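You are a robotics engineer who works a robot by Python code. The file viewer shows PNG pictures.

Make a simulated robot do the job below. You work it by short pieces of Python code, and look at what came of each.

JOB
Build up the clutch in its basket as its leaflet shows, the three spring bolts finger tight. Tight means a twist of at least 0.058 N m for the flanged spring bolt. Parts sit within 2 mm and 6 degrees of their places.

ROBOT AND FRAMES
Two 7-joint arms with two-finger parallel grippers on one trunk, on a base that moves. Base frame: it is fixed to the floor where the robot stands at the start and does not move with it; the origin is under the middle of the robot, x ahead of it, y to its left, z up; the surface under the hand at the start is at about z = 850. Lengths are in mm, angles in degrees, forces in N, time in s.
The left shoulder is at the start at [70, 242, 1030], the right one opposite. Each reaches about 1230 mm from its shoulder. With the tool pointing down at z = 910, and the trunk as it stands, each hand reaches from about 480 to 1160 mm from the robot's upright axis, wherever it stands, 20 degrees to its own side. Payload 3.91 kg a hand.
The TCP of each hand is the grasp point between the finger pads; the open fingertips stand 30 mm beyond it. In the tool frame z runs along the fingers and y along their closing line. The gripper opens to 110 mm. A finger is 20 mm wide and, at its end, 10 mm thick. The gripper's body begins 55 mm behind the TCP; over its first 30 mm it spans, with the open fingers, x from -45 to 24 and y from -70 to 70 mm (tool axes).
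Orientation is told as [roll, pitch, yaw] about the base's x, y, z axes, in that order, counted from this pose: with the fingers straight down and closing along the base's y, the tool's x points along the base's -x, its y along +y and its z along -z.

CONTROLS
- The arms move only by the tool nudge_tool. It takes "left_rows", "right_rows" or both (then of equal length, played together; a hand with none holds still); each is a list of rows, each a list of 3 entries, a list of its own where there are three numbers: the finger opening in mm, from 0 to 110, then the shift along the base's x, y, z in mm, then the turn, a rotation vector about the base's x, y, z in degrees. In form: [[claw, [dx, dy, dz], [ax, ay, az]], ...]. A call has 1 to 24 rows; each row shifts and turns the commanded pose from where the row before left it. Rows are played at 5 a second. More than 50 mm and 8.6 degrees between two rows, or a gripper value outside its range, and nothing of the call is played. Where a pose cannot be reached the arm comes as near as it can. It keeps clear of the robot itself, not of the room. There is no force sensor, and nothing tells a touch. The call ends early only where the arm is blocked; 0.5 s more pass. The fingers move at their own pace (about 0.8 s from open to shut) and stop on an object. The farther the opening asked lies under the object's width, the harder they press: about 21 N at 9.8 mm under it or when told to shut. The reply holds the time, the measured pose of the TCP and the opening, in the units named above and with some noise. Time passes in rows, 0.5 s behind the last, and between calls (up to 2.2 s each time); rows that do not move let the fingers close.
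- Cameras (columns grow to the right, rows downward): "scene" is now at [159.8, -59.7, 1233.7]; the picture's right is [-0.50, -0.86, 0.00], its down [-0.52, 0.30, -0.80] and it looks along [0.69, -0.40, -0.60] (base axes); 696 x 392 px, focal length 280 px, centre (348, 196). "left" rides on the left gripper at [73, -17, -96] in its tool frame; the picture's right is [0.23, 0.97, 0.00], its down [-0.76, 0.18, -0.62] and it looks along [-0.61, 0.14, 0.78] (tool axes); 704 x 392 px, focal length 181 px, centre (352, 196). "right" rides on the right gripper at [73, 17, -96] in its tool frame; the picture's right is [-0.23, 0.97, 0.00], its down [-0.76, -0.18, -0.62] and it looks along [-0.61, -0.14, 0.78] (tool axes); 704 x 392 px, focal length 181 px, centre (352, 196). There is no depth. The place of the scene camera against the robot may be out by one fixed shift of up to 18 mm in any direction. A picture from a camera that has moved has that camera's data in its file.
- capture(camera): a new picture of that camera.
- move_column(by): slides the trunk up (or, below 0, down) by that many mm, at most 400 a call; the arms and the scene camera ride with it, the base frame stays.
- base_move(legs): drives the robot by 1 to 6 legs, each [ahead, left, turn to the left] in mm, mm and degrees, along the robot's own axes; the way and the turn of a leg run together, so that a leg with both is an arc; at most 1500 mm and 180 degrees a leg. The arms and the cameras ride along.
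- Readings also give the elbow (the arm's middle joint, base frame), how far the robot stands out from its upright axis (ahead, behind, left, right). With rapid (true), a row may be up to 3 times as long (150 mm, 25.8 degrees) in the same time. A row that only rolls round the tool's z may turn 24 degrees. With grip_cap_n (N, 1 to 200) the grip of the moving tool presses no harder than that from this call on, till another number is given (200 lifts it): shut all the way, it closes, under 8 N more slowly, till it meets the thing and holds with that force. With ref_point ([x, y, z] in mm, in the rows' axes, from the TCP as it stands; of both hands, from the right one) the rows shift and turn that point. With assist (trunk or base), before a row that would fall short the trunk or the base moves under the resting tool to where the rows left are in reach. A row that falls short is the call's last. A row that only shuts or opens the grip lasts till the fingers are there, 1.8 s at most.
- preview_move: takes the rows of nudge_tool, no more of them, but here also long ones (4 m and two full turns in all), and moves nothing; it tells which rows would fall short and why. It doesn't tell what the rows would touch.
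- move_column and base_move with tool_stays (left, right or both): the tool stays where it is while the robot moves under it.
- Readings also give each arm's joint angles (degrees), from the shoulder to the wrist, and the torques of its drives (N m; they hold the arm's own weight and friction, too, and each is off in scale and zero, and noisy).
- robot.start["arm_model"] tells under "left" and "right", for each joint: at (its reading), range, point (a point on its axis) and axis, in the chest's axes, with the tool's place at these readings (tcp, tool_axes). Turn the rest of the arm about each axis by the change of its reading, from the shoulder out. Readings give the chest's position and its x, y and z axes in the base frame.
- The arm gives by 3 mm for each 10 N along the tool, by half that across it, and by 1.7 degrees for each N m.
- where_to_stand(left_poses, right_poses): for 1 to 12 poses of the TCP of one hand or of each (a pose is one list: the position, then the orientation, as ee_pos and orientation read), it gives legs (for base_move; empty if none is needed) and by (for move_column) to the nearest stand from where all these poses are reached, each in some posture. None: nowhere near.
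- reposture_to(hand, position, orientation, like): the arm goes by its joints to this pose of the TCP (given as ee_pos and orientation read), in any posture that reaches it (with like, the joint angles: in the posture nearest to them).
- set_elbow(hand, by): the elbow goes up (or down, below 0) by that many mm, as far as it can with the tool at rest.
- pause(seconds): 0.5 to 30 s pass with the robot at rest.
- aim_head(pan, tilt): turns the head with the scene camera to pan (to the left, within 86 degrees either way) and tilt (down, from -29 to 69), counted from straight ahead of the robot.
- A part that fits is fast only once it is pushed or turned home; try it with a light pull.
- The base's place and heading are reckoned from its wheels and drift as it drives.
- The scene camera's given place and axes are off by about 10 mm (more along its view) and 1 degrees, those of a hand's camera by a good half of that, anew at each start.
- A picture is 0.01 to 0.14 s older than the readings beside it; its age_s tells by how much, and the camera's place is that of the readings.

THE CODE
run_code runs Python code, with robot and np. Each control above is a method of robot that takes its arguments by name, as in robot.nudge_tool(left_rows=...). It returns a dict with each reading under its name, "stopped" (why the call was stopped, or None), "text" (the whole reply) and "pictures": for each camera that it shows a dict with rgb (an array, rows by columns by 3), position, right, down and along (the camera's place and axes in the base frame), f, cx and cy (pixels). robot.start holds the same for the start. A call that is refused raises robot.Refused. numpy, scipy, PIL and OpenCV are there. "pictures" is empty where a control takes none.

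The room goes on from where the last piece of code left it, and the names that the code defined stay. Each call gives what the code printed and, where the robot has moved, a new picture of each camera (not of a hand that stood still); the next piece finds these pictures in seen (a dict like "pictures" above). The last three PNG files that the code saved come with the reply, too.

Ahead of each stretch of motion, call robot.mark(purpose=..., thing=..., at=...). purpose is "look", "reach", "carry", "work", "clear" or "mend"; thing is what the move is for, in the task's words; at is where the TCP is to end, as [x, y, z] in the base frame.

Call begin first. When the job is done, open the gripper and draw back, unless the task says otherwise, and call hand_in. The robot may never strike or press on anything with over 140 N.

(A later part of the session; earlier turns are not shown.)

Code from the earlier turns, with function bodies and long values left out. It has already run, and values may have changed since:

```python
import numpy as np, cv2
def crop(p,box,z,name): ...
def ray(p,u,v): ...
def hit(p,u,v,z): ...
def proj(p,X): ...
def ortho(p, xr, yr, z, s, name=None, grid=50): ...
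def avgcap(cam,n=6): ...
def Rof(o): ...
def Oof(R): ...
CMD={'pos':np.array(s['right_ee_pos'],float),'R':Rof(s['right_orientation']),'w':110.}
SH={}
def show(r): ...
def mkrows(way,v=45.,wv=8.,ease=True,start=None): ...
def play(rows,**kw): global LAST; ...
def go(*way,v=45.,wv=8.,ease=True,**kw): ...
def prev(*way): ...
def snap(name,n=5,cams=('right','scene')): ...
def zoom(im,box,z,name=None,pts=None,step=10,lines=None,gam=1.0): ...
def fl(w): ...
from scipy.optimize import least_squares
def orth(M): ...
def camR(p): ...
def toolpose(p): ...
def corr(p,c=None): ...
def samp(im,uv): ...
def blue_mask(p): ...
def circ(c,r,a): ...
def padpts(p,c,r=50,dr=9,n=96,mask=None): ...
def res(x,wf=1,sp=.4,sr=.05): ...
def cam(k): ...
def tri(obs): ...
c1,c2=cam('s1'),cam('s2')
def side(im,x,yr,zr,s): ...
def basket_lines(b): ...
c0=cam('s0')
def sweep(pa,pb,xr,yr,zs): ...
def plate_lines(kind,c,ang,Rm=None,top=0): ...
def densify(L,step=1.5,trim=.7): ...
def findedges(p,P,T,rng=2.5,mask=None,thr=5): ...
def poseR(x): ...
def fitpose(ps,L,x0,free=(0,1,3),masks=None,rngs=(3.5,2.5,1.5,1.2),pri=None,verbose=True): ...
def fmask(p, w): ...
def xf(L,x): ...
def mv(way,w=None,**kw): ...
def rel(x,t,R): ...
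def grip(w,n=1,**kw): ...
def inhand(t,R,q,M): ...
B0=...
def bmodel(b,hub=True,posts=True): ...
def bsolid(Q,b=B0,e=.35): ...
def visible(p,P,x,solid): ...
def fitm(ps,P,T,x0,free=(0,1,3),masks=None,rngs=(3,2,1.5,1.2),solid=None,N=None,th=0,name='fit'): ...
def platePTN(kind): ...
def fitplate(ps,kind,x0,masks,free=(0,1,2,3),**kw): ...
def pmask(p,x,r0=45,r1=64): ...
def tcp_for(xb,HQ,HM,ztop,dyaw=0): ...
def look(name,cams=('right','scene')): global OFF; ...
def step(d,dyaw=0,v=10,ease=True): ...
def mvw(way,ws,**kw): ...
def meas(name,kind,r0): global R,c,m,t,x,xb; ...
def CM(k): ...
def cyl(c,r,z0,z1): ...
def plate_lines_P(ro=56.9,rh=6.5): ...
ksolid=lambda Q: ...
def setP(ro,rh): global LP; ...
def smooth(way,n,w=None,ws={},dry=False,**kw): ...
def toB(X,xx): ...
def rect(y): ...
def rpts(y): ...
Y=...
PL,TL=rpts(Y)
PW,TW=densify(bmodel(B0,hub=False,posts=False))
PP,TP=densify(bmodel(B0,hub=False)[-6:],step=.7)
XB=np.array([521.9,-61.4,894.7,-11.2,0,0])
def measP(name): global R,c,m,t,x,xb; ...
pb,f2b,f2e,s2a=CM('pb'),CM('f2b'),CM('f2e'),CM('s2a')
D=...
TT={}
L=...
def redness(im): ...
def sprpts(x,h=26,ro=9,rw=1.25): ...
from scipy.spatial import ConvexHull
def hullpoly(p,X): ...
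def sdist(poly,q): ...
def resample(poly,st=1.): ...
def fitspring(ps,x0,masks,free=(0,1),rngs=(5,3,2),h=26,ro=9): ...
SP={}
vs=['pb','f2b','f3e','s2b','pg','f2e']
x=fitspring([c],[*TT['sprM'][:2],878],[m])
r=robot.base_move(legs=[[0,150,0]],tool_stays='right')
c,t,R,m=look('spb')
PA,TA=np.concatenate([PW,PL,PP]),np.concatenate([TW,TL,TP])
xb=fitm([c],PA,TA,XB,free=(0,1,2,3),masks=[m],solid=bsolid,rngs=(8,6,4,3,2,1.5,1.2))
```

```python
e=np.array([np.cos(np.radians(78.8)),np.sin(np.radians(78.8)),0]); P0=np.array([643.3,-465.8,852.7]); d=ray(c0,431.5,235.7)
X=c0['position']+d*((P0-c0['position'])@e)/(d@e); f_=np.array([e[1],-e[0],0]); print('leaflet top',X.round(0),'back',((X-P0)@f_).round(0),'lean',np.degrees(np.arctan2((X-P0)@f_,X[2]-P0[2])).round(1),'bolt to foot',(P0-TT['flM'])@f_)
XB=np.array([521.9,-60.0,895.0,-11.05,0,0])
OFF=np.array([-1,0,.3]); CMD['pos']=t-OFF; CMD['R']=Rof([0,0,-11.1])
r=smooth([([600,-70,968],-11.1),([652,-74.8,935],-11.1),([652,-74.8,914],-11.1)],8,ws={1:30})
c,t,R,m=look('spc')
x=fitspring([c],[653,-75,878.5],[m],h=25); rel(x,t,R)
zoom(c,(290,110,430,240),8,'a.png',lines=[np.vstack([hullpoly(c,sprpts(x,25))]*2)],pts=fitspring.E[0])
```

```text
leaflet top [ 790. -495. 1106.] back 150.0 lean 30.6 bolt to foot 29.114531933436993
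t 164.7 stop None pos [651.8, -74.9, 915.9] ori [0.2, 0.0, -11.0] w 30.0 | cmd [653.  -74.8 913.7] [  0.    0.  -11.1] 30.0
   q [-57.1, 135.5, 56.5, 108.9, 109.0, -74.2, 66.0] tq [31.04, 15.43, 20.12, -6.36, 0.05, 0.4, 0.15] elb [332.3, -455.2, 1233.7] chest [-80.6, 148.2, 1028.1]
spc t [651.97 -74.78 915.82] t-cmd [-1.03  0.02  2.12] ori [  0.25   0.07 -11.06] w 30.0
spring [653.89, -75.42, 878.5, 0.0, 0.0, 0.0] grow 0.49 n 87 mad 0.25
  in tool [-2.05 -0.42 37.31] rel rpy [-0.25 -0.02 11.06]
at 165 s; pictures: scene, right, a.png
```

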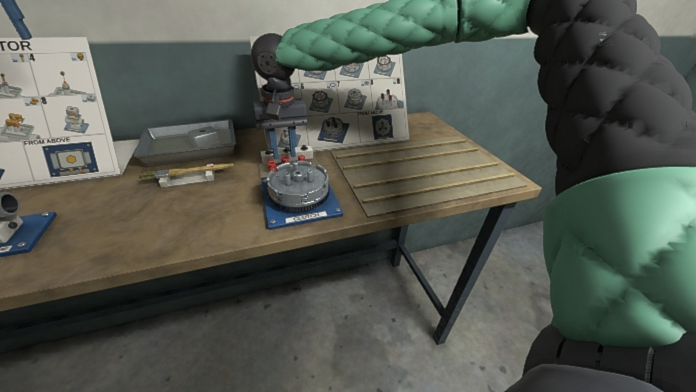

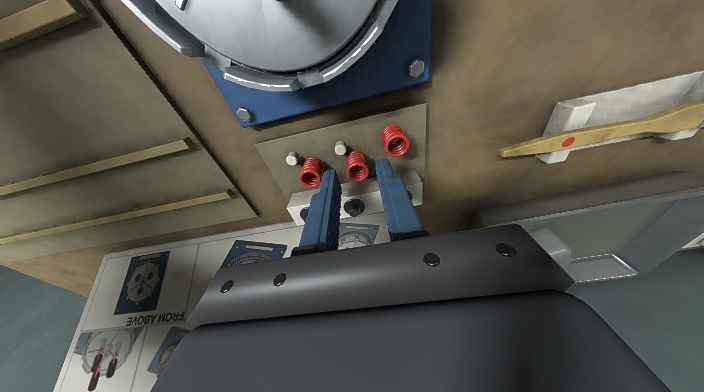

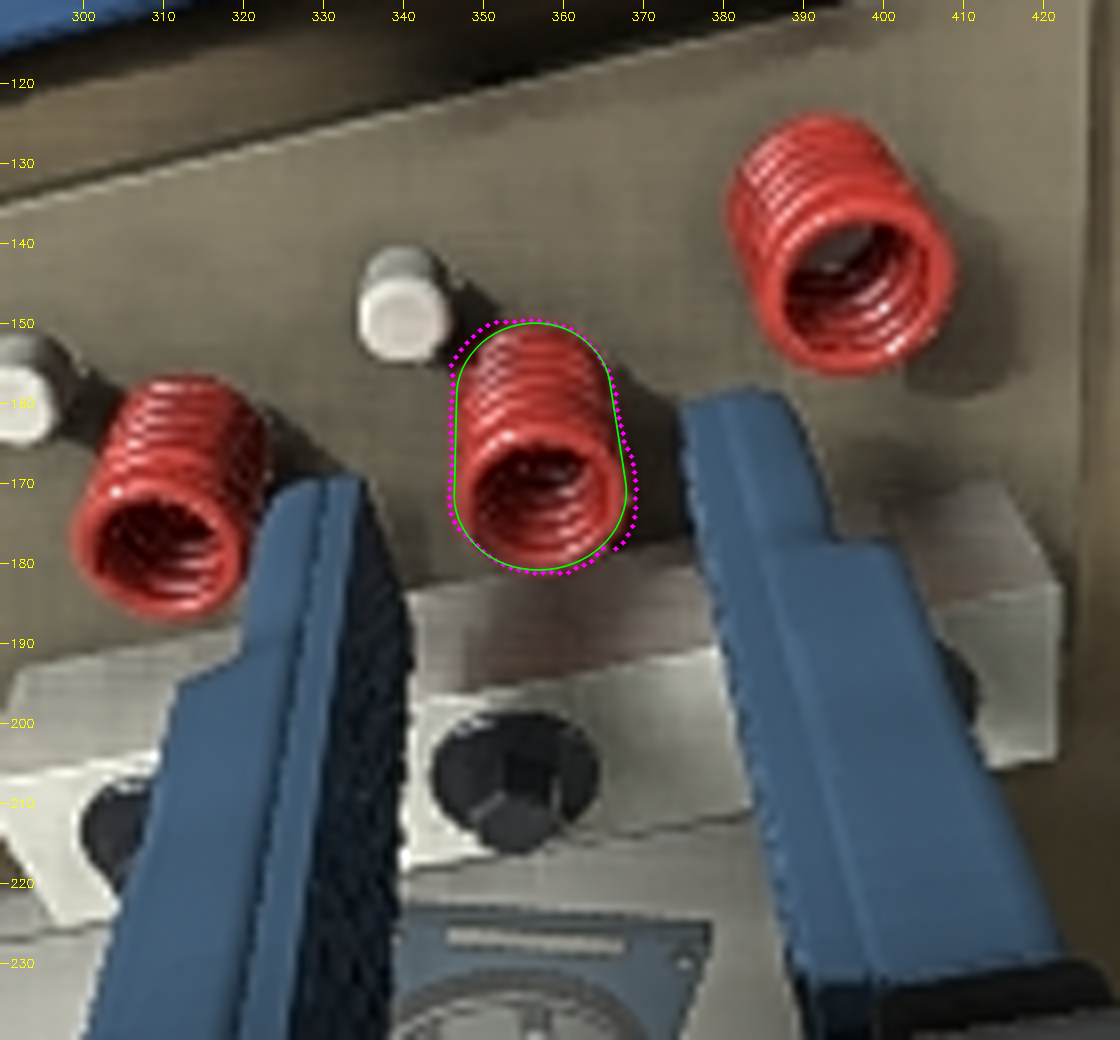

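```python
d=R@(R.T@(x[:3]-t)-np.array([-.6,-.55,21.8])); print(d)
r=step(d,0,v=7,ease=False)
r=grip(8,4)
c,t,R,m=look('spd')
x=fitspring([c],[x[0],x[1],878.5],[m],h=25); HQ,_=rel(x,t,R)
zoom(c,(310,130,410,220),10,'a.png',lines=[np.vstack([hullpoly(c,sprpts(x,25))]*2)],pts=fitspring.E[0])
```

```text
[  1.44170149  -0.08252646 -15.51596847]
t 165.7 stop None pos [652.3, -73.6, 899.3] ori [0.2, 0.0, -11.0] w 30.0 | cmd [654.4 -74.9 898.2] [  0.    0.  -11.1] 30.0
   q [-58.0, 135.9, 55.8, 108.9, 108.1, -72.8, 66.3] tq [33.41, 16.87, 20.28, -7.16, -0.28, 0.41, 0.2] elb [336.2, -448.0, 1227.0] chest [-80.4, 148.2, 1028.1]
t 167.1 stop None pos [652.5, -73.5, 899.7] ori [0.4, 0.1, -11.0] w 17.7 | cmd [654.4 -74.9 898.2] [  0.    0.  -11.1] 8.0
   q [-58.0, 135.9, 55.8, 108.9, 108.2, -72.8, 66.3] tq [33.84, 16.03, 20.97, -6.41, -0.04, 0.4, 0.33] elb [336.2, -448.0, 1227.0] chest [-80.5, 148.2, 1028.1]
spd t [653.06 -73.5  899.58] t-cmd [-1.38  1.38  1.4 ] ori [  0.21   0.14 -11.07] w 17.7
spring [653.43, -74.47, 878.5, 0.0, 0.0, 0.0] grow 0.38 n 36 mad 0.28
  in tool [-0.59 -0.95 21.08] rel rpy [-0.23 -0.09 11.07]
at 167 s; pictures: scene, right, a.png
```

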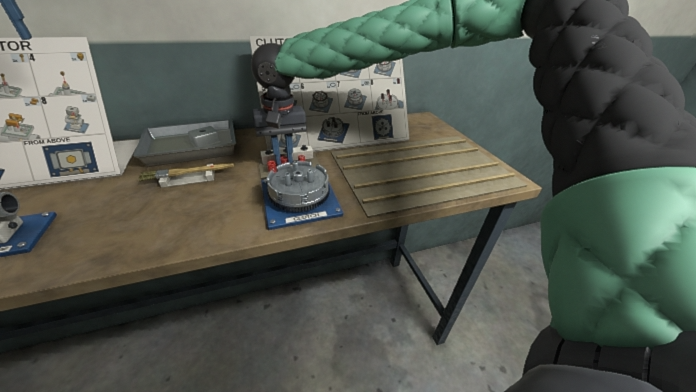

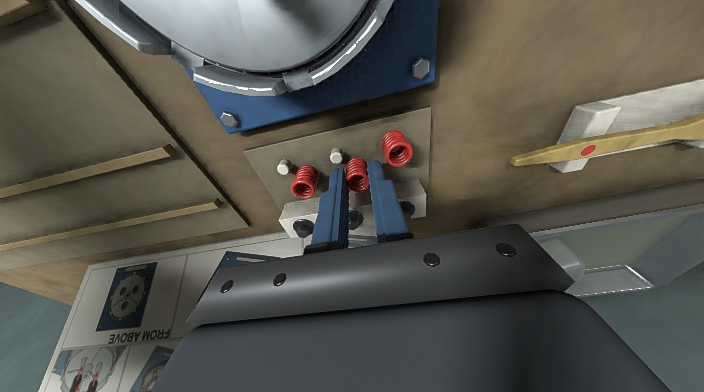

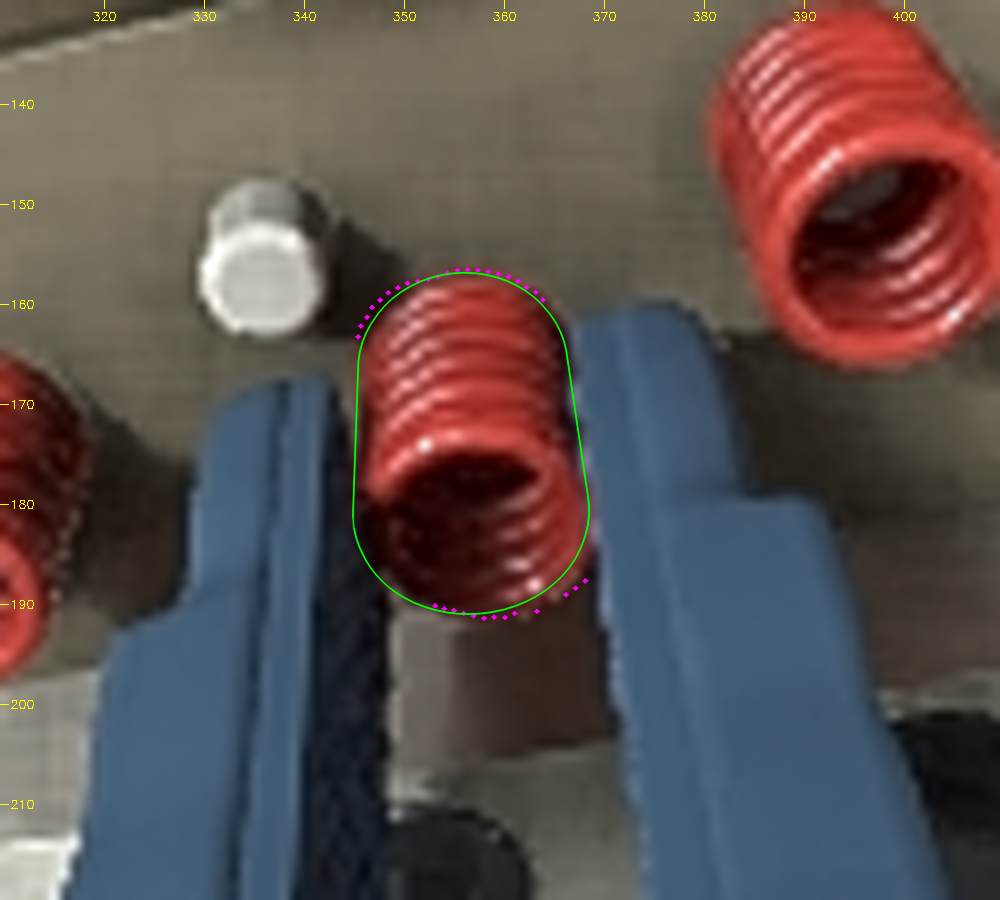

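```python
def postxy(xb,i): a=np.radians(xb[3]+120*i); return np.array([xb[0]+26*np.cos(a),xb[1]+26*np.sin(a),xb[2]+29.7])
def objmask(p,X,dil=5):
    mk=np.zeros(p['rgb'].shape[:2],np.uint8); cv2.fillConvexPoly(mk,hullpoly(p,X).round().astype(np.int32),1); return cv2.dilate(mk,np.ones((dil,dil),np.uint8))>0
def redmask(p): return cv2.dilate((redness(p['rgb'])>.35).astype(np.uint8),np.ones((5,5),np.uint8))>0
HQ=np.array([-.6,-.65,21.2])
def measS(name,i):
    global c,t,R,m,x,xb,d
    c,t,R,m=look(name)
    x0=inhand(t,R,HQ,np.eye(3)); x=fitspring([c],x0,[m],h=25,rngs=(3,2)); rel(x,t,R)
    xb=fitm([c],PA,TA,XB,free=(0,1,2,3),masks=[m|redmask(c)],solid=bsolid)
    d=postxy(xb,i)-x0[:3]+[0,0,25.5]; print('post-spring foot',d.round(2))
    zoom(c,(310,130,410,220),10,'a.png',lines=[np.vstack([hullpoly(c,sprpts(x0,25))]*2)]+[proj(c,l) for l in xf(bmodel(B0,hub=False)[-6:],xb)],gam=.8)
robot.mark(purpose='carry',thing='first spring',at=[547,-64.5,945])
OFF=np.array([-1.5,.8,1.0])
p=postxy(XB,0)+[0,0,3.5+25.5]-Rof([0,0,-11.1])@HQ; print(p)
r=smooth([([653,-73.7,930],-11.1),([620,-71,972],-11.1),([p[0]+5,p[1]-.5,983],-11.1),(p,-11.1)],11)
measS('spe',0)
```

```text
[546.95433141 -64.22995099 974.9       ]
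t 169.6 stop None pos [546.8, -66.2, 975.4] ori [0.4, 0.1, -11.0] w 17.7 | cmd [548.5 -65.  973.9] [  0.    0.  -11.1] 8.0
   q [-49.6, 130.5, 58.5, 121.4, 111.8, -78.0, 73.5] tq [28.25, 20.53, 19.08, -8.06, -0.07, 0.48, 0.25] elb [274.5, -487.5, 1259.5] chest [-81.0, 147.8, 1028.4]
spe t [547.11 -66.29 975.24] t-cmd [-1.35 -1.26  1.34] ori [  0.21   0.04 -11.01] w 17.7
spring [547.82, -66.55, 954.04, -11.01, 0.0, 0.0] grow 0.08 n 41 mad 0.17
  in tool [-0.76 -0.2  21.2 ] rel rpy [-0.21 -0.04  0.  ]
fit [521.88, -61.16, 895.67, -10.91, 0.0, 0.0] n 478 mad 0.28
post-spring foot [-0.17  0.87 -3.17]
at 170 s; pictures: scene, right, a.png
```

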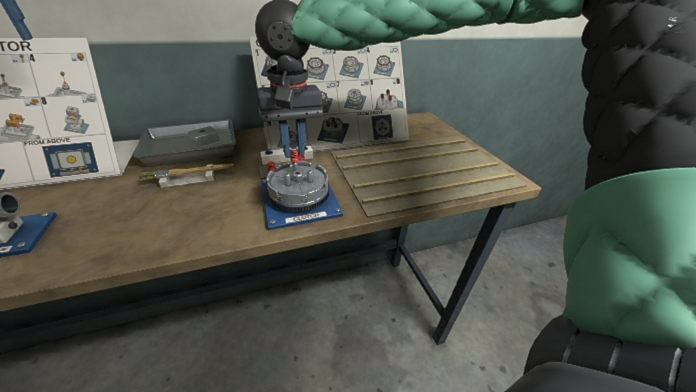

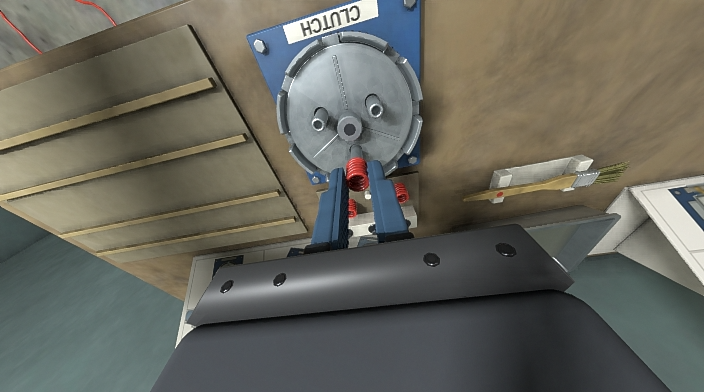

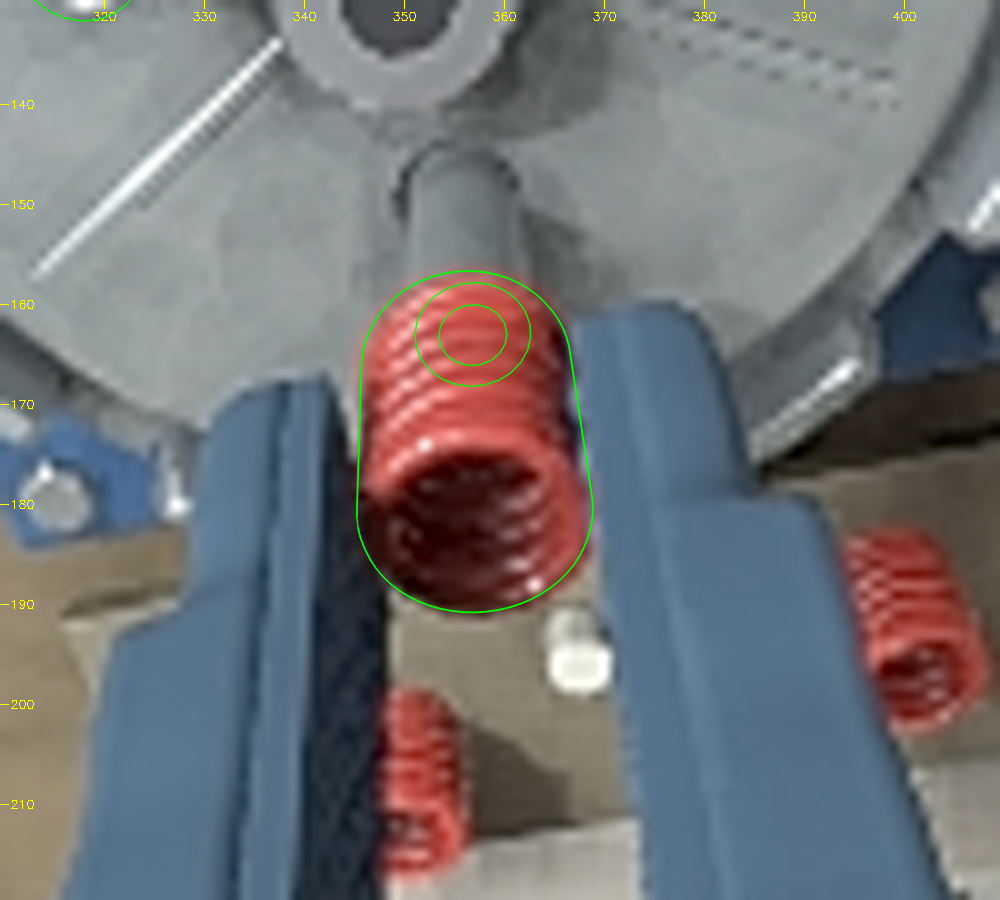

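```python
def thread_on(name,i,d,left):
    p=CMD['pos'].copy(); o=Oof(CMD['R'])
    go((p+[d[0],d[1],-1.2],o,None,2),(p+[d[0],d[1],d[2]-8],o,None,3.5),ease=False)
    measS(name,i)
    q=R.T@(x[:3]-t)
    return np.hypot(q[0]-HQ[0],q[1]-HQ[1])<1.1 and np.hypot(*globals()['d'][:2])<2
ok=thread_on('spf',0,d*[1,.8,1],0)
if ok:
    step([d[0]*.5,d[1]*.5,d[2]-27+.6],0,v=6)
    measS('spg',0)
```

```text
t 170.7 stop None pos [547.6, -65.0, 963.8] ori [0.4, 0.1, -11.0] w 17.7 | cmd [548.3 -64.3 962.7] [  0.    0.  -11.1] 8.0
   q [-50.2, 130.7, 57.8, 121.6, 111.1, -77.0, 73.7] tq [28.08, 19.53, 19.52, -6.92, -0.13, 0.33, 0.21] elb [281.3, -483.7, 1255.2] chest [-81.1, 148.1, 1028.4]
spf t [547.79 -64.82 963.4 ] t-cmd [-0.5  -0.49  0.68] ori [  0.33   0.23 -11.12] w 17.7
spring [548.19, -64.98, 942.2, -11.12, 0.0, 0.0] grow 0.14 n 41 mad 0.22
  in tool [-0.51 -0.2  21.2 ] rel rpy [-0.33 -0.23  0.  ]
fit [521.53, -60.49, 895.42, -11.01, 0.0, 0.0] n 464 mad 0.33
post-spring foot [-1.14 -0.02  8.43]
t 171.9 stop None pos [546.2, -63.5, 946.9] ori [0.3, 0.0, -11.0] w 17.0 | cmd [547.7 -64.3 944.8] [  0.    0.  -11.1] 8.0
   q [-50.9, 130.8, 56.8, 122.3, 109.7, -75.6, 74.4] tq [27.79, 21.05, 19.98, -5.97, 0.2, 0.63, 0.07] elb [287.6, -485.1, 1252.2] chest [-81.0, 147.9, 1028.4]
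spg t [546.47 -63.66 946.46] t-cmd [-1.25  0.68  1.71] ori [  0.21   0.09 -10.98] w 17.0
spring [547.23, -63.96, 925.26, -10.98, 0.0, 0.0] grow -0.01 n 35 mad 0.25
  in tool [-0.83 -0.23 21.2 ] rel rpy [-0.21 -0.09  0.  ]
fit [521.72, -59.8, 895.4, -10.88, 0.0, 0.0] n 460 mad 0.36
post-spring foot [ 0.33 -0.37 25.34]
at 172 s; pictures: scene, right, a.png
```

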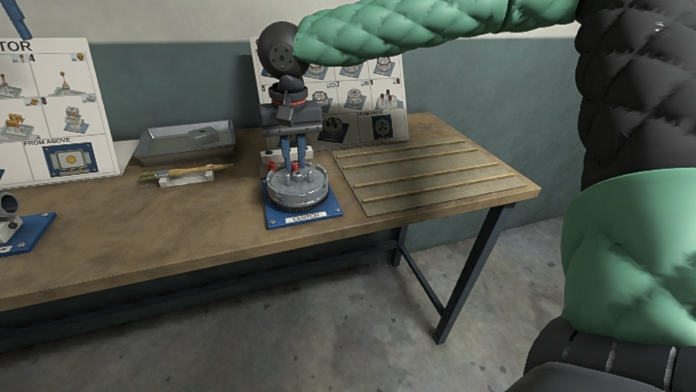

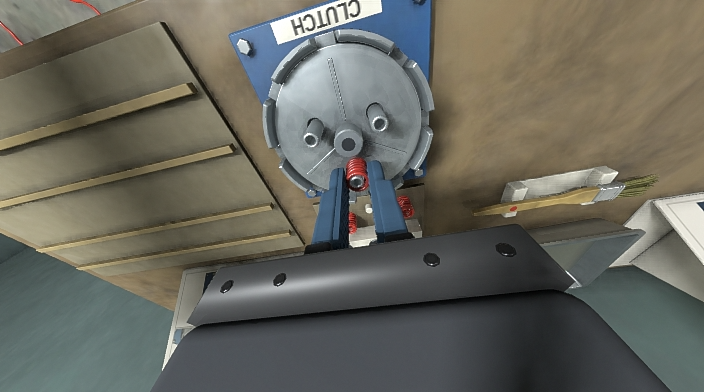

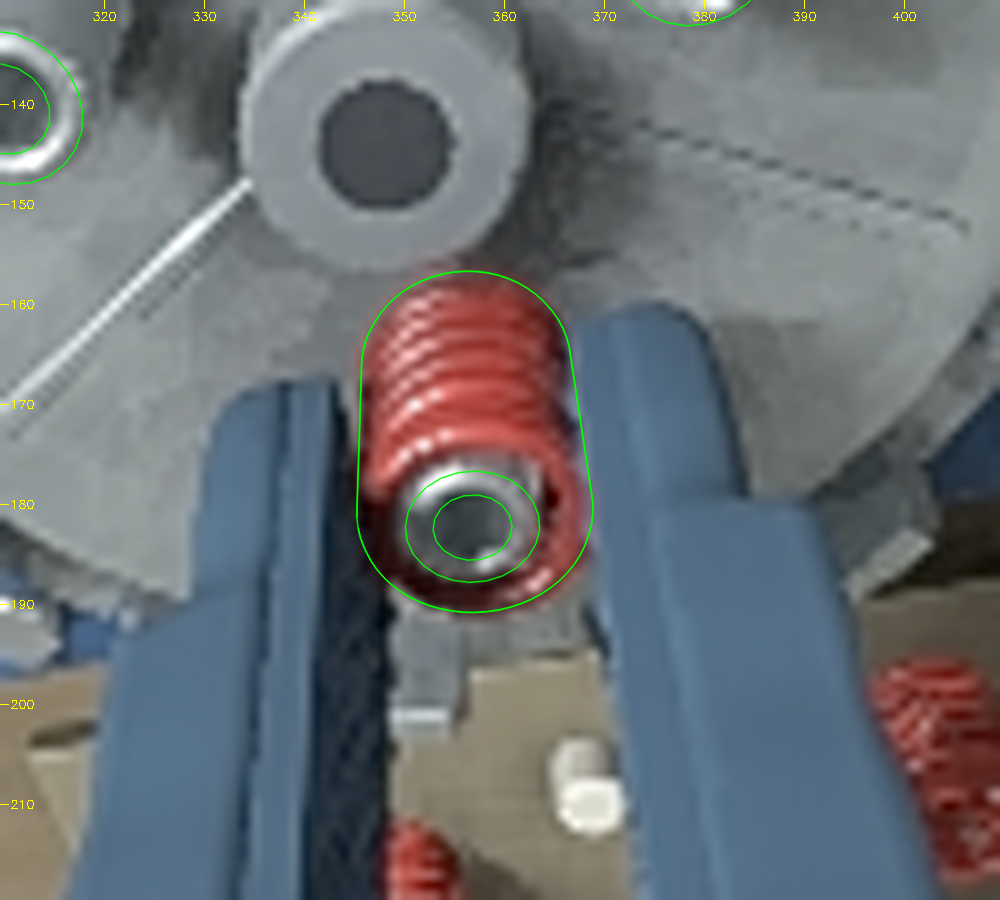

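```python
robot.mark(purpose='clear',thing='first spring',at=[547,-64,966])
r=step([0,0,-1.2],0); r=grip(29,2)
robot.mark(purpose='reach',thing='second spring',at=[642,-114.5,900])
OFF=np.array([-1.2,.5,1.5]); p=CMD['pos']+OFF
r=smooth([([p[0],p[1],968],-11.1),([600,-92,965],-11.1),([642,-114.5,935],-11.1),([642.3,-114.5,914],-11.1)],10)
c,t,R,m=look('sqa')
x=fitspring([c],[643,-115,878.5],[m],h=25); rel(x,t,R)
zoom(c,(290,110,430,240),8,'a.png',lines=[np.vstack([hullpoly(c,sprpts(x,25))]*2)],pts=fitspring.E[0])
```

```text
t 172.4 stop None pos [546.3, -63.6, 945.5] ori [0.3, 0.0, -11.0] w 17.0 | cmd [547.7 -64.3 943.6] [  0.    0.  -11.1] 8.0
   q [-50.9, 130.8, 56.7, 122.4, 109.6, -75.5, 74.4] tq [28.28, 22.41, 19.67, -5.6, 0.46, 0.44, 0.19] elb [283.8, -483.8, 1250.7] chest [-81.0, 147.9, 1028.5]
t 173.1 stop None pos [546.4, -63.6, 944.8] ori [0.4, 0.1, -11.0] w 28.8 | cmd [547.7 -64.3 943.6] [  0.    0.  -11.1] 29.0
   q [-51.0, 130.8, 56.7, 122.3, 109.6, -75.4, 74.4] tq [29.24, 19.78, 19.33, -6.79, -0.06, 0.38, 0.25] elb [285.6, -482.3, 1251.3] chest [-81.1, 148.1, 1028.4]
t 175.4 stop None pos [641.9, -113.9, 913.0] ori [0.4, 0.1, -11.0] w 28.8 | cmd [ 643.5 -115.   912.5] [  0.    0.  -11.1] 29.0
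   q [-53.8, 132.7, 52.0, 110.1, 109.3, -73.0, 62.9] tq [31.58, 18.98, 20.88, -7.18, -0.1, 0.55, 0.35] elb [307.4, -474.7, 1241.3] chest [-78.9, 147.1, 1029.6]
sqa t [ 642.38 -114.41  913.56] t-cmd [-1.12  0.59  1.06] ori [  0.2    0.1  -11.14] w 28.8
spring [642.29, -115.23, 878.5, 0.0, 0.0, 0.0] grow 0.81 n 89 mad 0.34
  in tool [-0.14 -0.95 35.06] rel rpy [-0.22 -0.05 11.14]
at 175 s; pictures: scene, right, a.png
```

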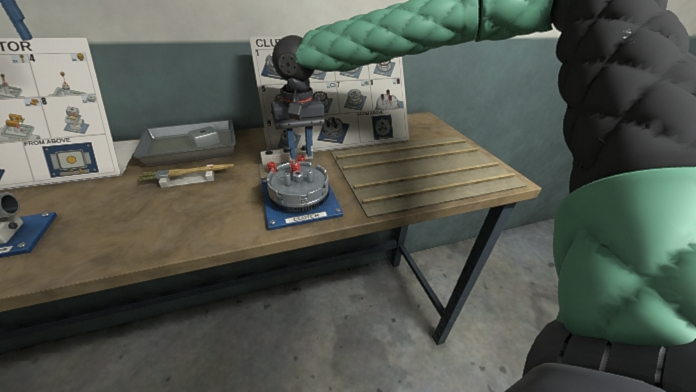

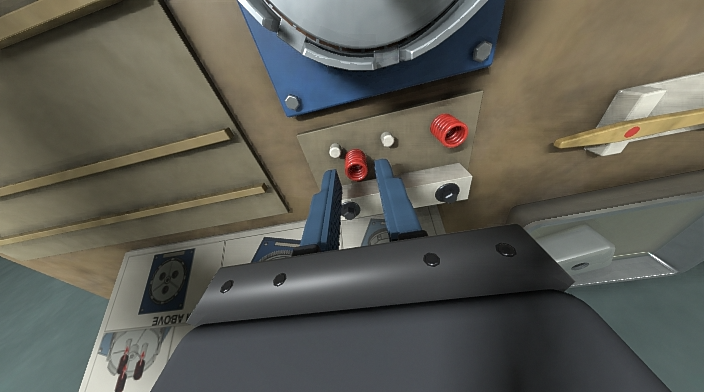

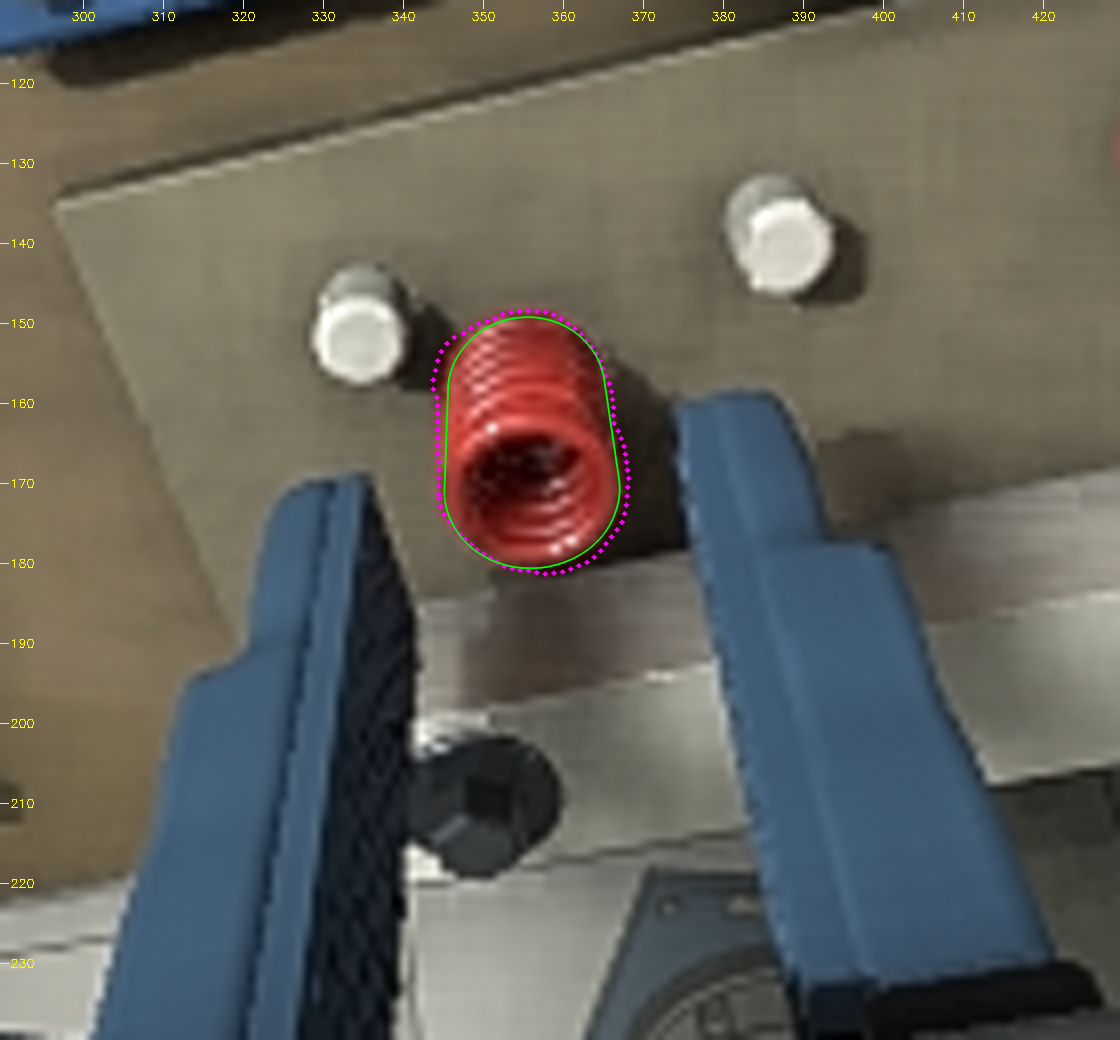

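```python
def pick_spring(name,zt=23.2):
    global c,t,R,m,x,HQ
    d=R@(R.T@(x[:3]-t)-np.array([-.6,-.55,zt])); print(d)
    step(d,0,v=7,ease=False); r=grip(8,4)
    c,t,R,m=look(name)
    x=fitspring([c],[x[0],x[1],878.5],[m],h=25); HQ,_=rel(x,t,R); HQ[1]=-.55
    zoom(c,(310,130,410,220),10,'b.png',lines=[np.vstack([hullpoly(c,sprpts(x,25))]*2)],pts=fitspring.E[0])
    return 16<r['right_width']<19.5
if pick_spring('sqb'):
    robot.mark(purpose='carry',thing='second spring',at=[505,-79.5,950])
    OFF=np.array([-1.3,-.2,1.2]); p0=CMD['pos']+OFF
    p=postxy(XB,2)+[0,0,3.5+25.5]-Rof([0,0,-11.1])@HQ; print(p)
    r=smooth([([p0[0],p0[1],930],-11.1),([600,-105,974],-11.1),([p[0]+6,p[1]-2,985],-11.1),(p,-11.1)],12)
    measS('sqc',2)
```

```text
[ -0.5420331   -0.2550007  -11.85639946]
t 176.2 stop None pos [641.9, -115.2, 899.8] ori [0.4, 0.1, -11.0] w 28.8 | cmd [ 643.  -115.3  900.6] [  0.    0.  -11.1] 29.0
   q [-54.4, 132.7, 51.4, 110.4, 108.6, -72.1, 63.2] tq [31.87, 20.37, 20.12, -6.41, -0.14, 0.54, 0.25] elb [307.0, -470.7, 1236.3] chest [-78.9, 147.0, 1029.6]
t 177.3 stop None pos [642.1, -115.3, 900.1] ori [0.4, 0.1, -11.0] w 17.9 | cmd [ 643.  -115.3  900.6] [  0.    0.  -11.1] 8.0
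   q [-54.4, 132.7, 51.4, 110.4, 108.7, -72.1, 63.2] tq [31.92, 18.34, 21.02, -7.04, -0.07, 0.38, 0.11] elb [307.0, -470.7, 1236.3] chest [-79.1, 147.1, 1029.6]
sqb t [ 642.43 -114.6   901.  ] t-cmd [-0.53  0.65  0.36] ori [  0.35   0.16 -11.01] w 17.9
spring [642.41, -115.2, 878.5, 0.0, 0.0, 0.0] grow 0.23 n 42 mad 0.19
  in tool [-0.16 -0.73 22.49] rel rpy [-0.37 -0.09 11.01]
[504.77425404 -79.0370467  976.19427748]
t 180.1 stop None pos [505.3, -78.8, 975.4] ori [0.4, 0.2, -11.0] w 17.9 | cmd [506.1 -78.8 975. ] [  0.    0.  -11.1] 8.0
   q [-43.8, 128.5, 53.5, 126.6, 113.1, -76.1, 74.3] tq [26.28, 23.12, 18.86, -9.2, -0.01, 0.4, 0.1] elb [243.9, -498.7, 1276.8] chest [-80.4, 147.8, 1028.9]
sqc t [505.91 -78.57 975.95] t-cmd [-0.16  0.27  0.96] ori [  0.23   0.18 -11.13] w 17.9
spring [505.63, -78.64, 953.46, -11.13, 0.0, 0.0] grow -0.19 n 43 mad 0.22
  in tool [ 0.19 -0.21 22.5 ] rel rpy [-0.23 -0.18  0.  ]
fit [522.01, -60.18, 895.5, -11.09, 0.0, 0.0] n 430 mad 0.22
post-spring foot [-0.99 -0.74 -2.75]
at 180 s; pictures: scene, right, b.png, a.png
```

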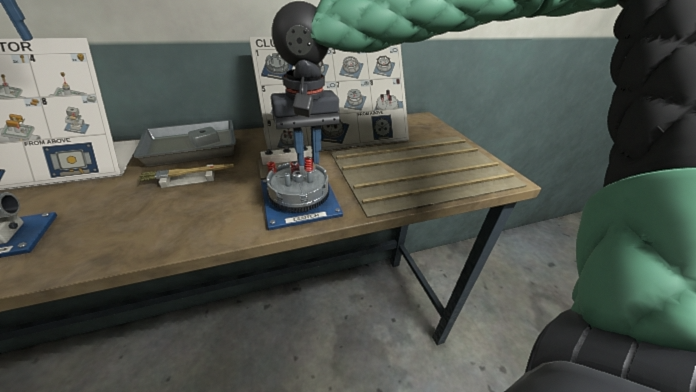

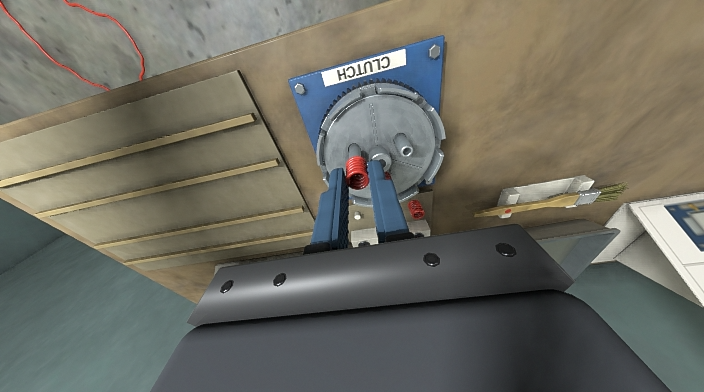

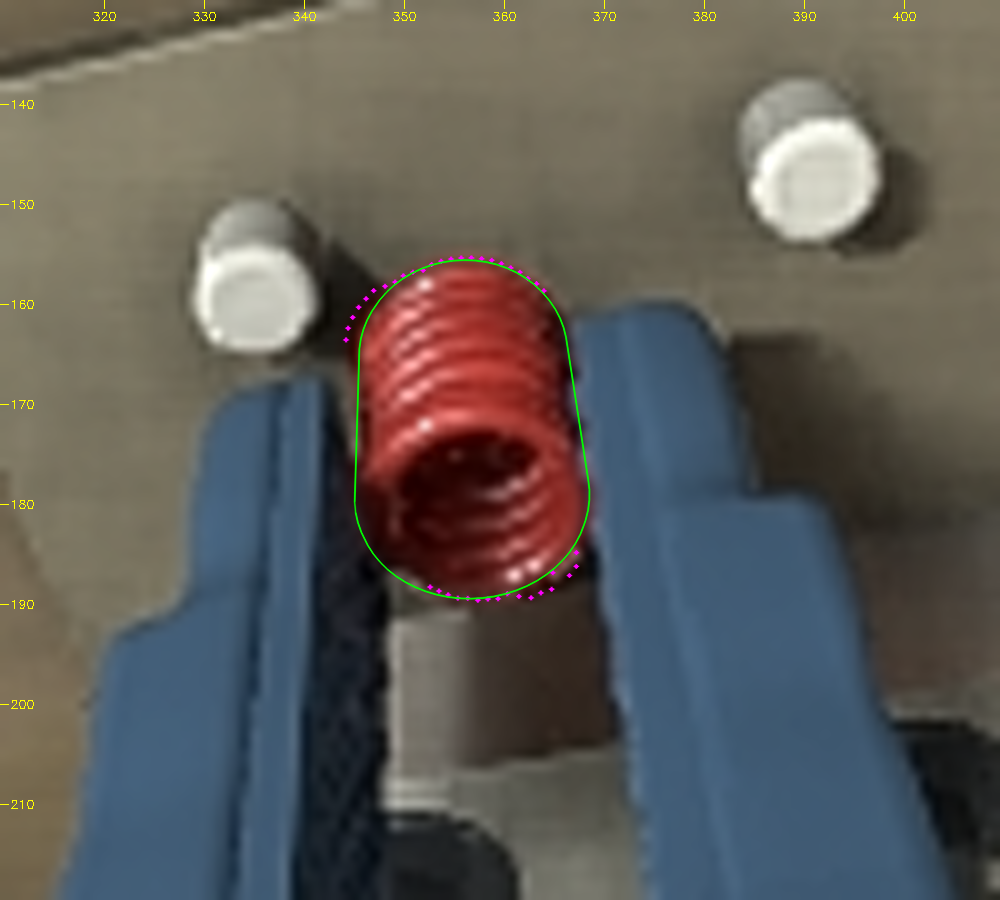

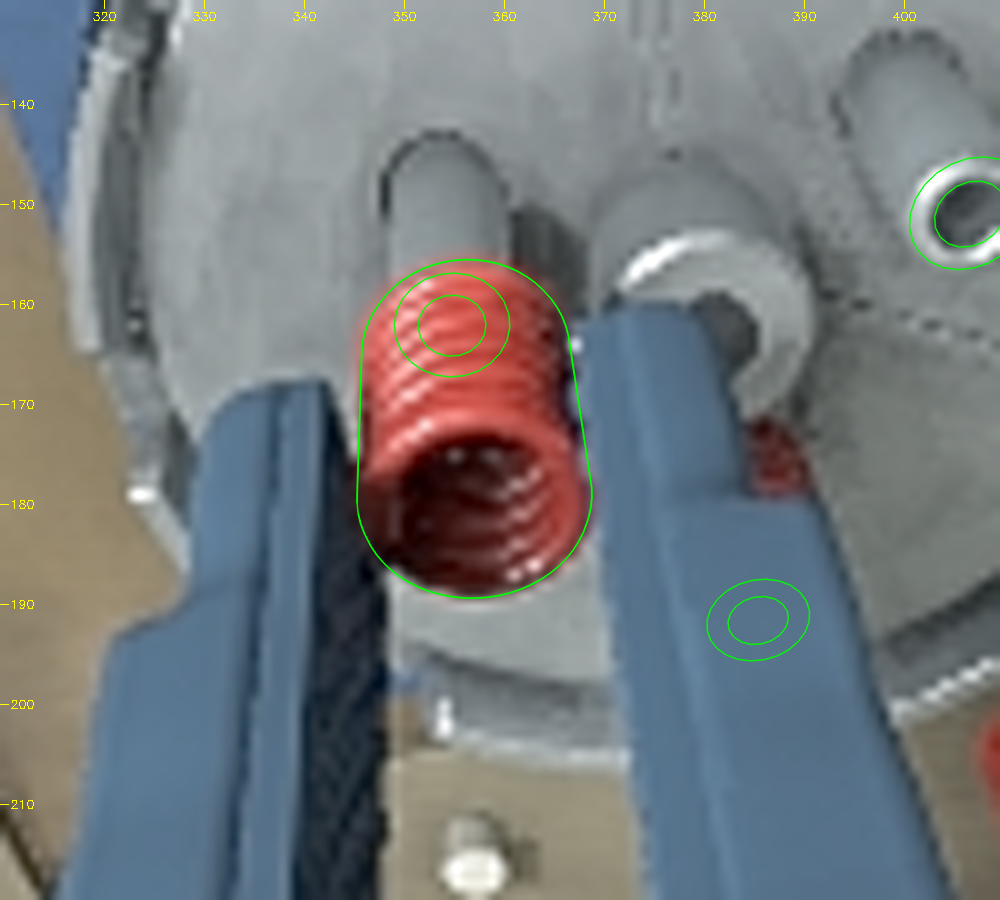

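```python
ok=thread_on('sqd',2,d,0)
if ok:
    step([d[0]*.5,d[1]*.5,xb[2]+54.0-t[2]],0,v=6)
    measS('sqe',2)
```

```text
t 181.2 stop None pos [503.6, -79.7, 967.2] ori [0.4, 0.1, -11.0] w 17.9 | cmd [505.1 -79.6 964.2] [  0.    0.  -11.1] 8.0
   q [-44.1, 128.3, 52.8, 127.2, 112.2, -75.3, 74.6] tq [25.75, 22.69, 17.92, -8.36, -0.18, 0.47, 0.15] elb [244.4, -501.0, 1272.4] chest [-80.5, 147.8, 1028.9]
sqd t [503.71 -79.73 966.78] t-cmd [-1.37 -0.15  2.53] ori [  0.3    0.21 -11.09] w 17.9
spring [503.41, -79.98, 944.28, -11.09, 0.0, 0.0] grow -0.17 n 42 mad 0.2
  in tool [ 0.17 -0.42 22.5 ] rel rpy [-0.3  -0.21  0.  ]
fit [521.97, -60.6, 896.03, -11.16, 0.0, 0.0] n 421 mad 0.2
post-spring foot [ 1.15 -0.    6.95]
t 182.3 stop None pos [503.5, -78.9, 948.6] ori [0.4, 0.2, -11.0] w 17.9 | cmd [505.7 -79.6 947.5] [  0.    0.  -11.1] 8.0
   q [-45.8, 128.4, 52.4, 127.5, 110.4, -74.1, 75.3] tq [25.51, 23.06, 18.06, -6.29, -0.12, 0.48, 0.23] elb [253.5, -501.7, 1267.8] chest [-81.9, 147.1, 1031.2]
sqe t [504.46 -78.71 947.8 ] t-cmd [-1.2   0.87  0.31] ori [  0.26   0.26 -11.1 ] w 17.9
spring [504.34, -79.15, 925.3, -11.1, 0.0, 0.0] grow -0.12 n 42 mad 0.17
  in tool [-0.06 -0.55 22.49] rel rpy [-0.26 -0.26  0.  ]
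fit [521.34, -60.4, 895.04, -11.09, 0.0, 0.0] n 415 mad 0.25
post-spring foot [-0.18 -0.83 24.94]
at 182 s; pictures: scene, right, a.png
```

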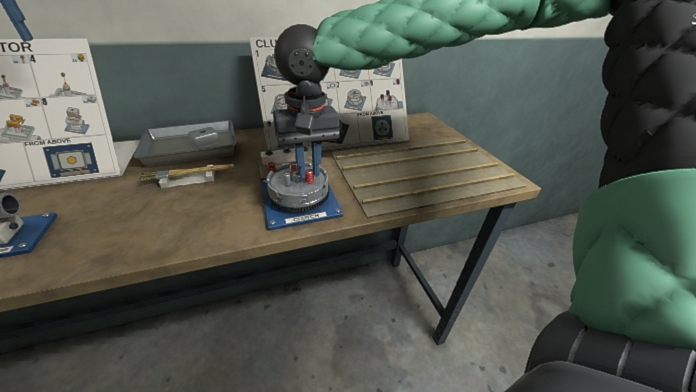

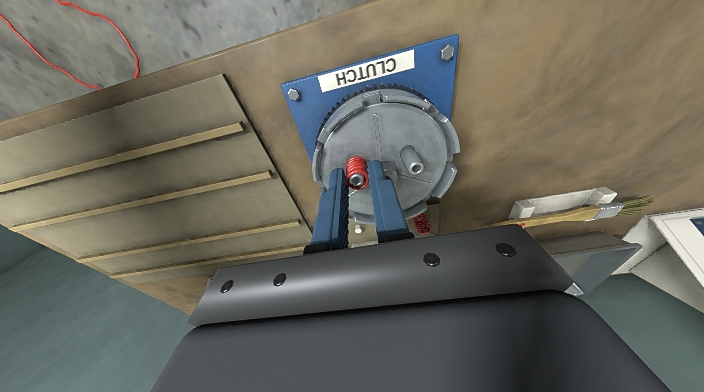

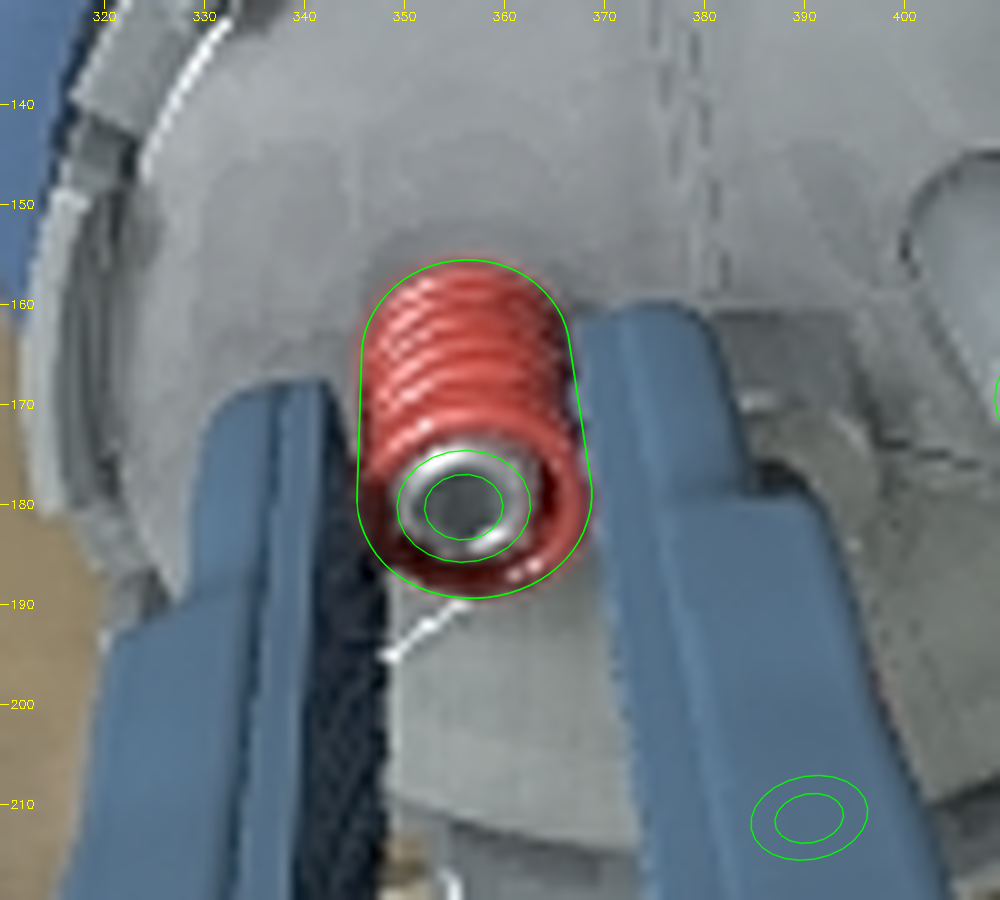

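```python
robot.mark(purpose='clear',thing='second spring',at=[504,-79,968])
r=grip(29,2)
robot.mark(purpose='reach',thing='third spring',at=[645.5,-38.5,901])
OFF=np.array([-1.2,.5,1.3]); p=CMD['pos']+OFF
r=smooth([([p[0],p[1],969],-11.1),([600,-51,968],-11.1),([645,-38.5,935],-11.1),([645.2,-38.3,914],-11.1)],11)
c,t,R,m=look('sra')
x=fitspring([c],[645.5,-38.5,878.5],[m],h=25); rel(x,t,R)
zoom(c,(290,110,430,240),8,'a.png',lines=[np.vstack([hullpoly(c,sprpts(x,25))]*2)],pts=fitspring.E[0])
```

```text
t 183.1 stop None pos [503.3, -78.8, 948.7] ori [0.3, 0.0, -11.0] w 28.8 | cmd [505.7 -79.6 947.5] [  0.    0.  -11.1] 29.0
   q [-45.7, 128.5, 52.4, 127.6, 110.3, -74.0, 75.5] tq [25.46, 23.59, 19.08, -6.88, -0.18, 0.37, 0.23] elb [251.7, -501.0, 1268.8] chest [-81.9, 147.1, 1031.2]
t 185.6 stop None pos [644.7, -37.8, 912.8] ori [0.3, 0.0, -11.0] w 28.8 | cmd [646.4 -38.8 912.7] [  0.    0.  -11.1] 29.0
   q [-55.2, 139.8, 54.0, 109.5, 111.1, -70.9, 68.5] tq [33.75, 15.52, 21.21, -6.83, -0.11, 0.47, 0.12] elb [345.3, -421.0, 1258.3] chest [-80.5, 148.7, 1030.3]
sra t [644.79 -38.09 912.98] t-cmd [-1.61  0.71  0.28] ori [  0.2    0.14 -11.11] w 28.8
spring [643.96, -39.15, 878.5, 0.0, 0.0, 0.0] grow 0.4 n 89 mad 0.34
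  in tool [ 0.53 -1.32 34.48] rel rpy [-0.22 -0.1  11.11]
at 186 s; pictures: scene, right, a.png
```

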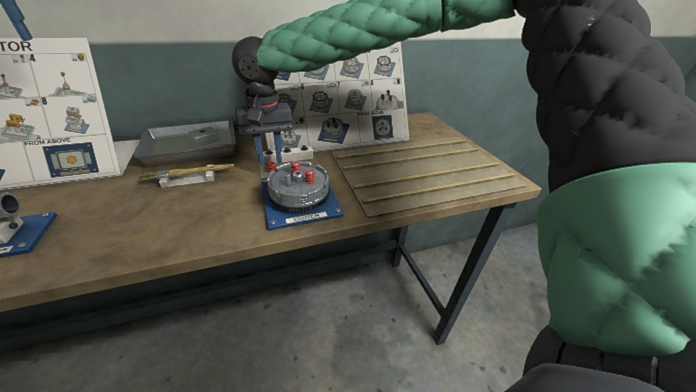

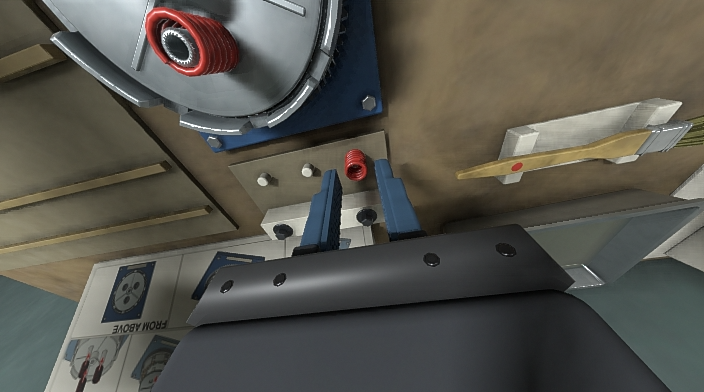

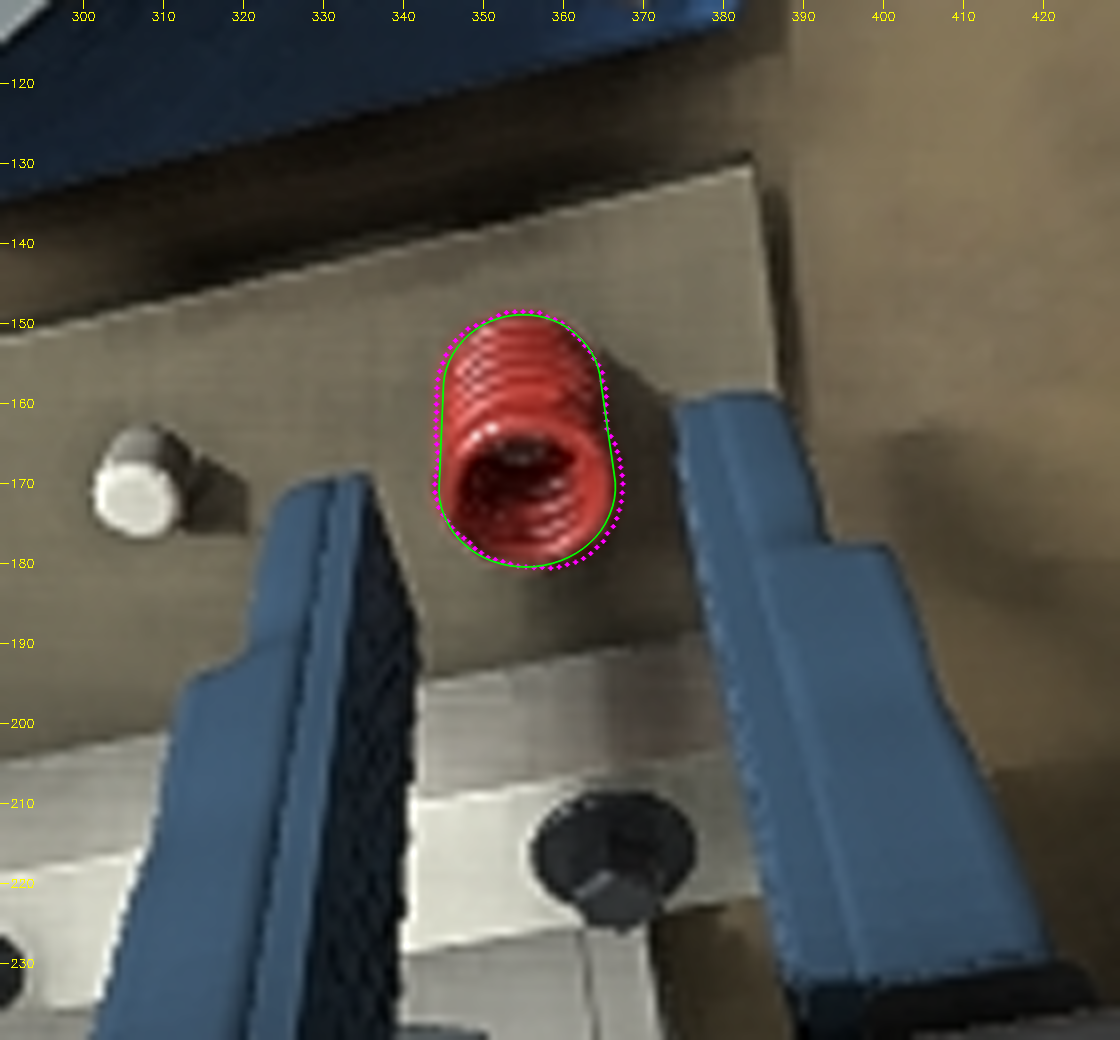

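```python
if pick_spring('srb'):
    robot.mark(purpose='carry',thing='third spring',at=[514,-35,950])
    OFF=np.array([-.8,.2,1.2]); p0=CMD['pos']+OFF
    p=postxy(XB,1)+[0,0,3.5+25.5]-Rof([0,0,-11.1])@HQ; print(p)
    r=smooth([([p0[0],p0[1],932],-11.1),([603,-37,974],-11.1),([p[0]+6,p[1],985],-11.1),(p,-11.1)],12)
    measS('src',1)
```

```text
[ -1.27392761  -0.49542403 -11.27647581]
t 186.4 stop None pos [645.7, -39.3, 902.8] ori [0.3, 0.0, -11.0] w 28.8 | cmd [645.1 -39.3 901.4] [  0.    0.  -11.1] 29.0
   q [-55.8, 139.8, 53.4, 109.8, 110.4, -69.9, 68.7] tq [34.34, 14.9, 19.34, -7.21, -0.03, 0.27, 0.23] elb [350.4, -417.5, 1254.9] chest [-80.5, 148.8, 1030.3]
t 187.8 stop None pos [644.0, -38.9, 902.1] ori [0.3, 0.1, -11.0] w 17.7 | cmd [645.1 -39.3 901.4] [  0.    0.  -11.1] 8.0
   q [-55.7, 139.7, 53.4, 109.8, 110.5, -70.0, 68.6] tq [32.71, 15.79, 18.64, -6.19, -0.08, 0.51, 0.19] elb [350.4, -417.5, 1254.9] chest [-80.8, 148.8, 1030.3]
srb t [644.22 -39.26 902.08] t-cmd [-0.91  0.03  0.65] ori [  0.22   0.15 -11.01] w 17.7
spring [643.59, -39.79, 878.5, 0.0, 0.0, 0.0] grow -0.07 n 42 mad 0.18
  in tool [ 0.46 -0.72 23.57] rel rpy [-0.24 -0.1  11.01]
[514.00983482 -34.95717811 977.27395008]
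t 190.7 stop None pos [513.8, -34.1, 977.1] ori [0.3, 0.1, -11.0] w 17.7 | cmd [514.8 -35.2 976.1] [  0.    0.  -11.1] 8.0
   q [-45.4, 133.8, 55.4, 125.2, 114.4, -73.9, 77.4] tq [27.03, 19.21, 18.13, -8.07, -0.14, 0.35, 0.09] elb [278.4, -460.3, 1295.3] chest [-80.1, 147.4, 1029.8]
src t [513.97 -33.6  976.9 ] t-cmd [-0.84  1.56  0.83] ori [  0.17   0.12 -11.07] w 17.7
spring [513.32, -33.73, 953.33, -11.07, 0.0, 0.0] grow -0.24 n 43 mad 0.21
  in tool [ 0.56 -0.32 23.57] rel rpy [-0.17 -0.12  0.  ]
fit [521.92, -60.54, 895.0, -11.14, 0.0, 0.0] n 383 mad 0.25
post-spring foot [ 0.14 -1.96 -3.12]
at 191 s; pictures: scene, right, b.png, a.png
```

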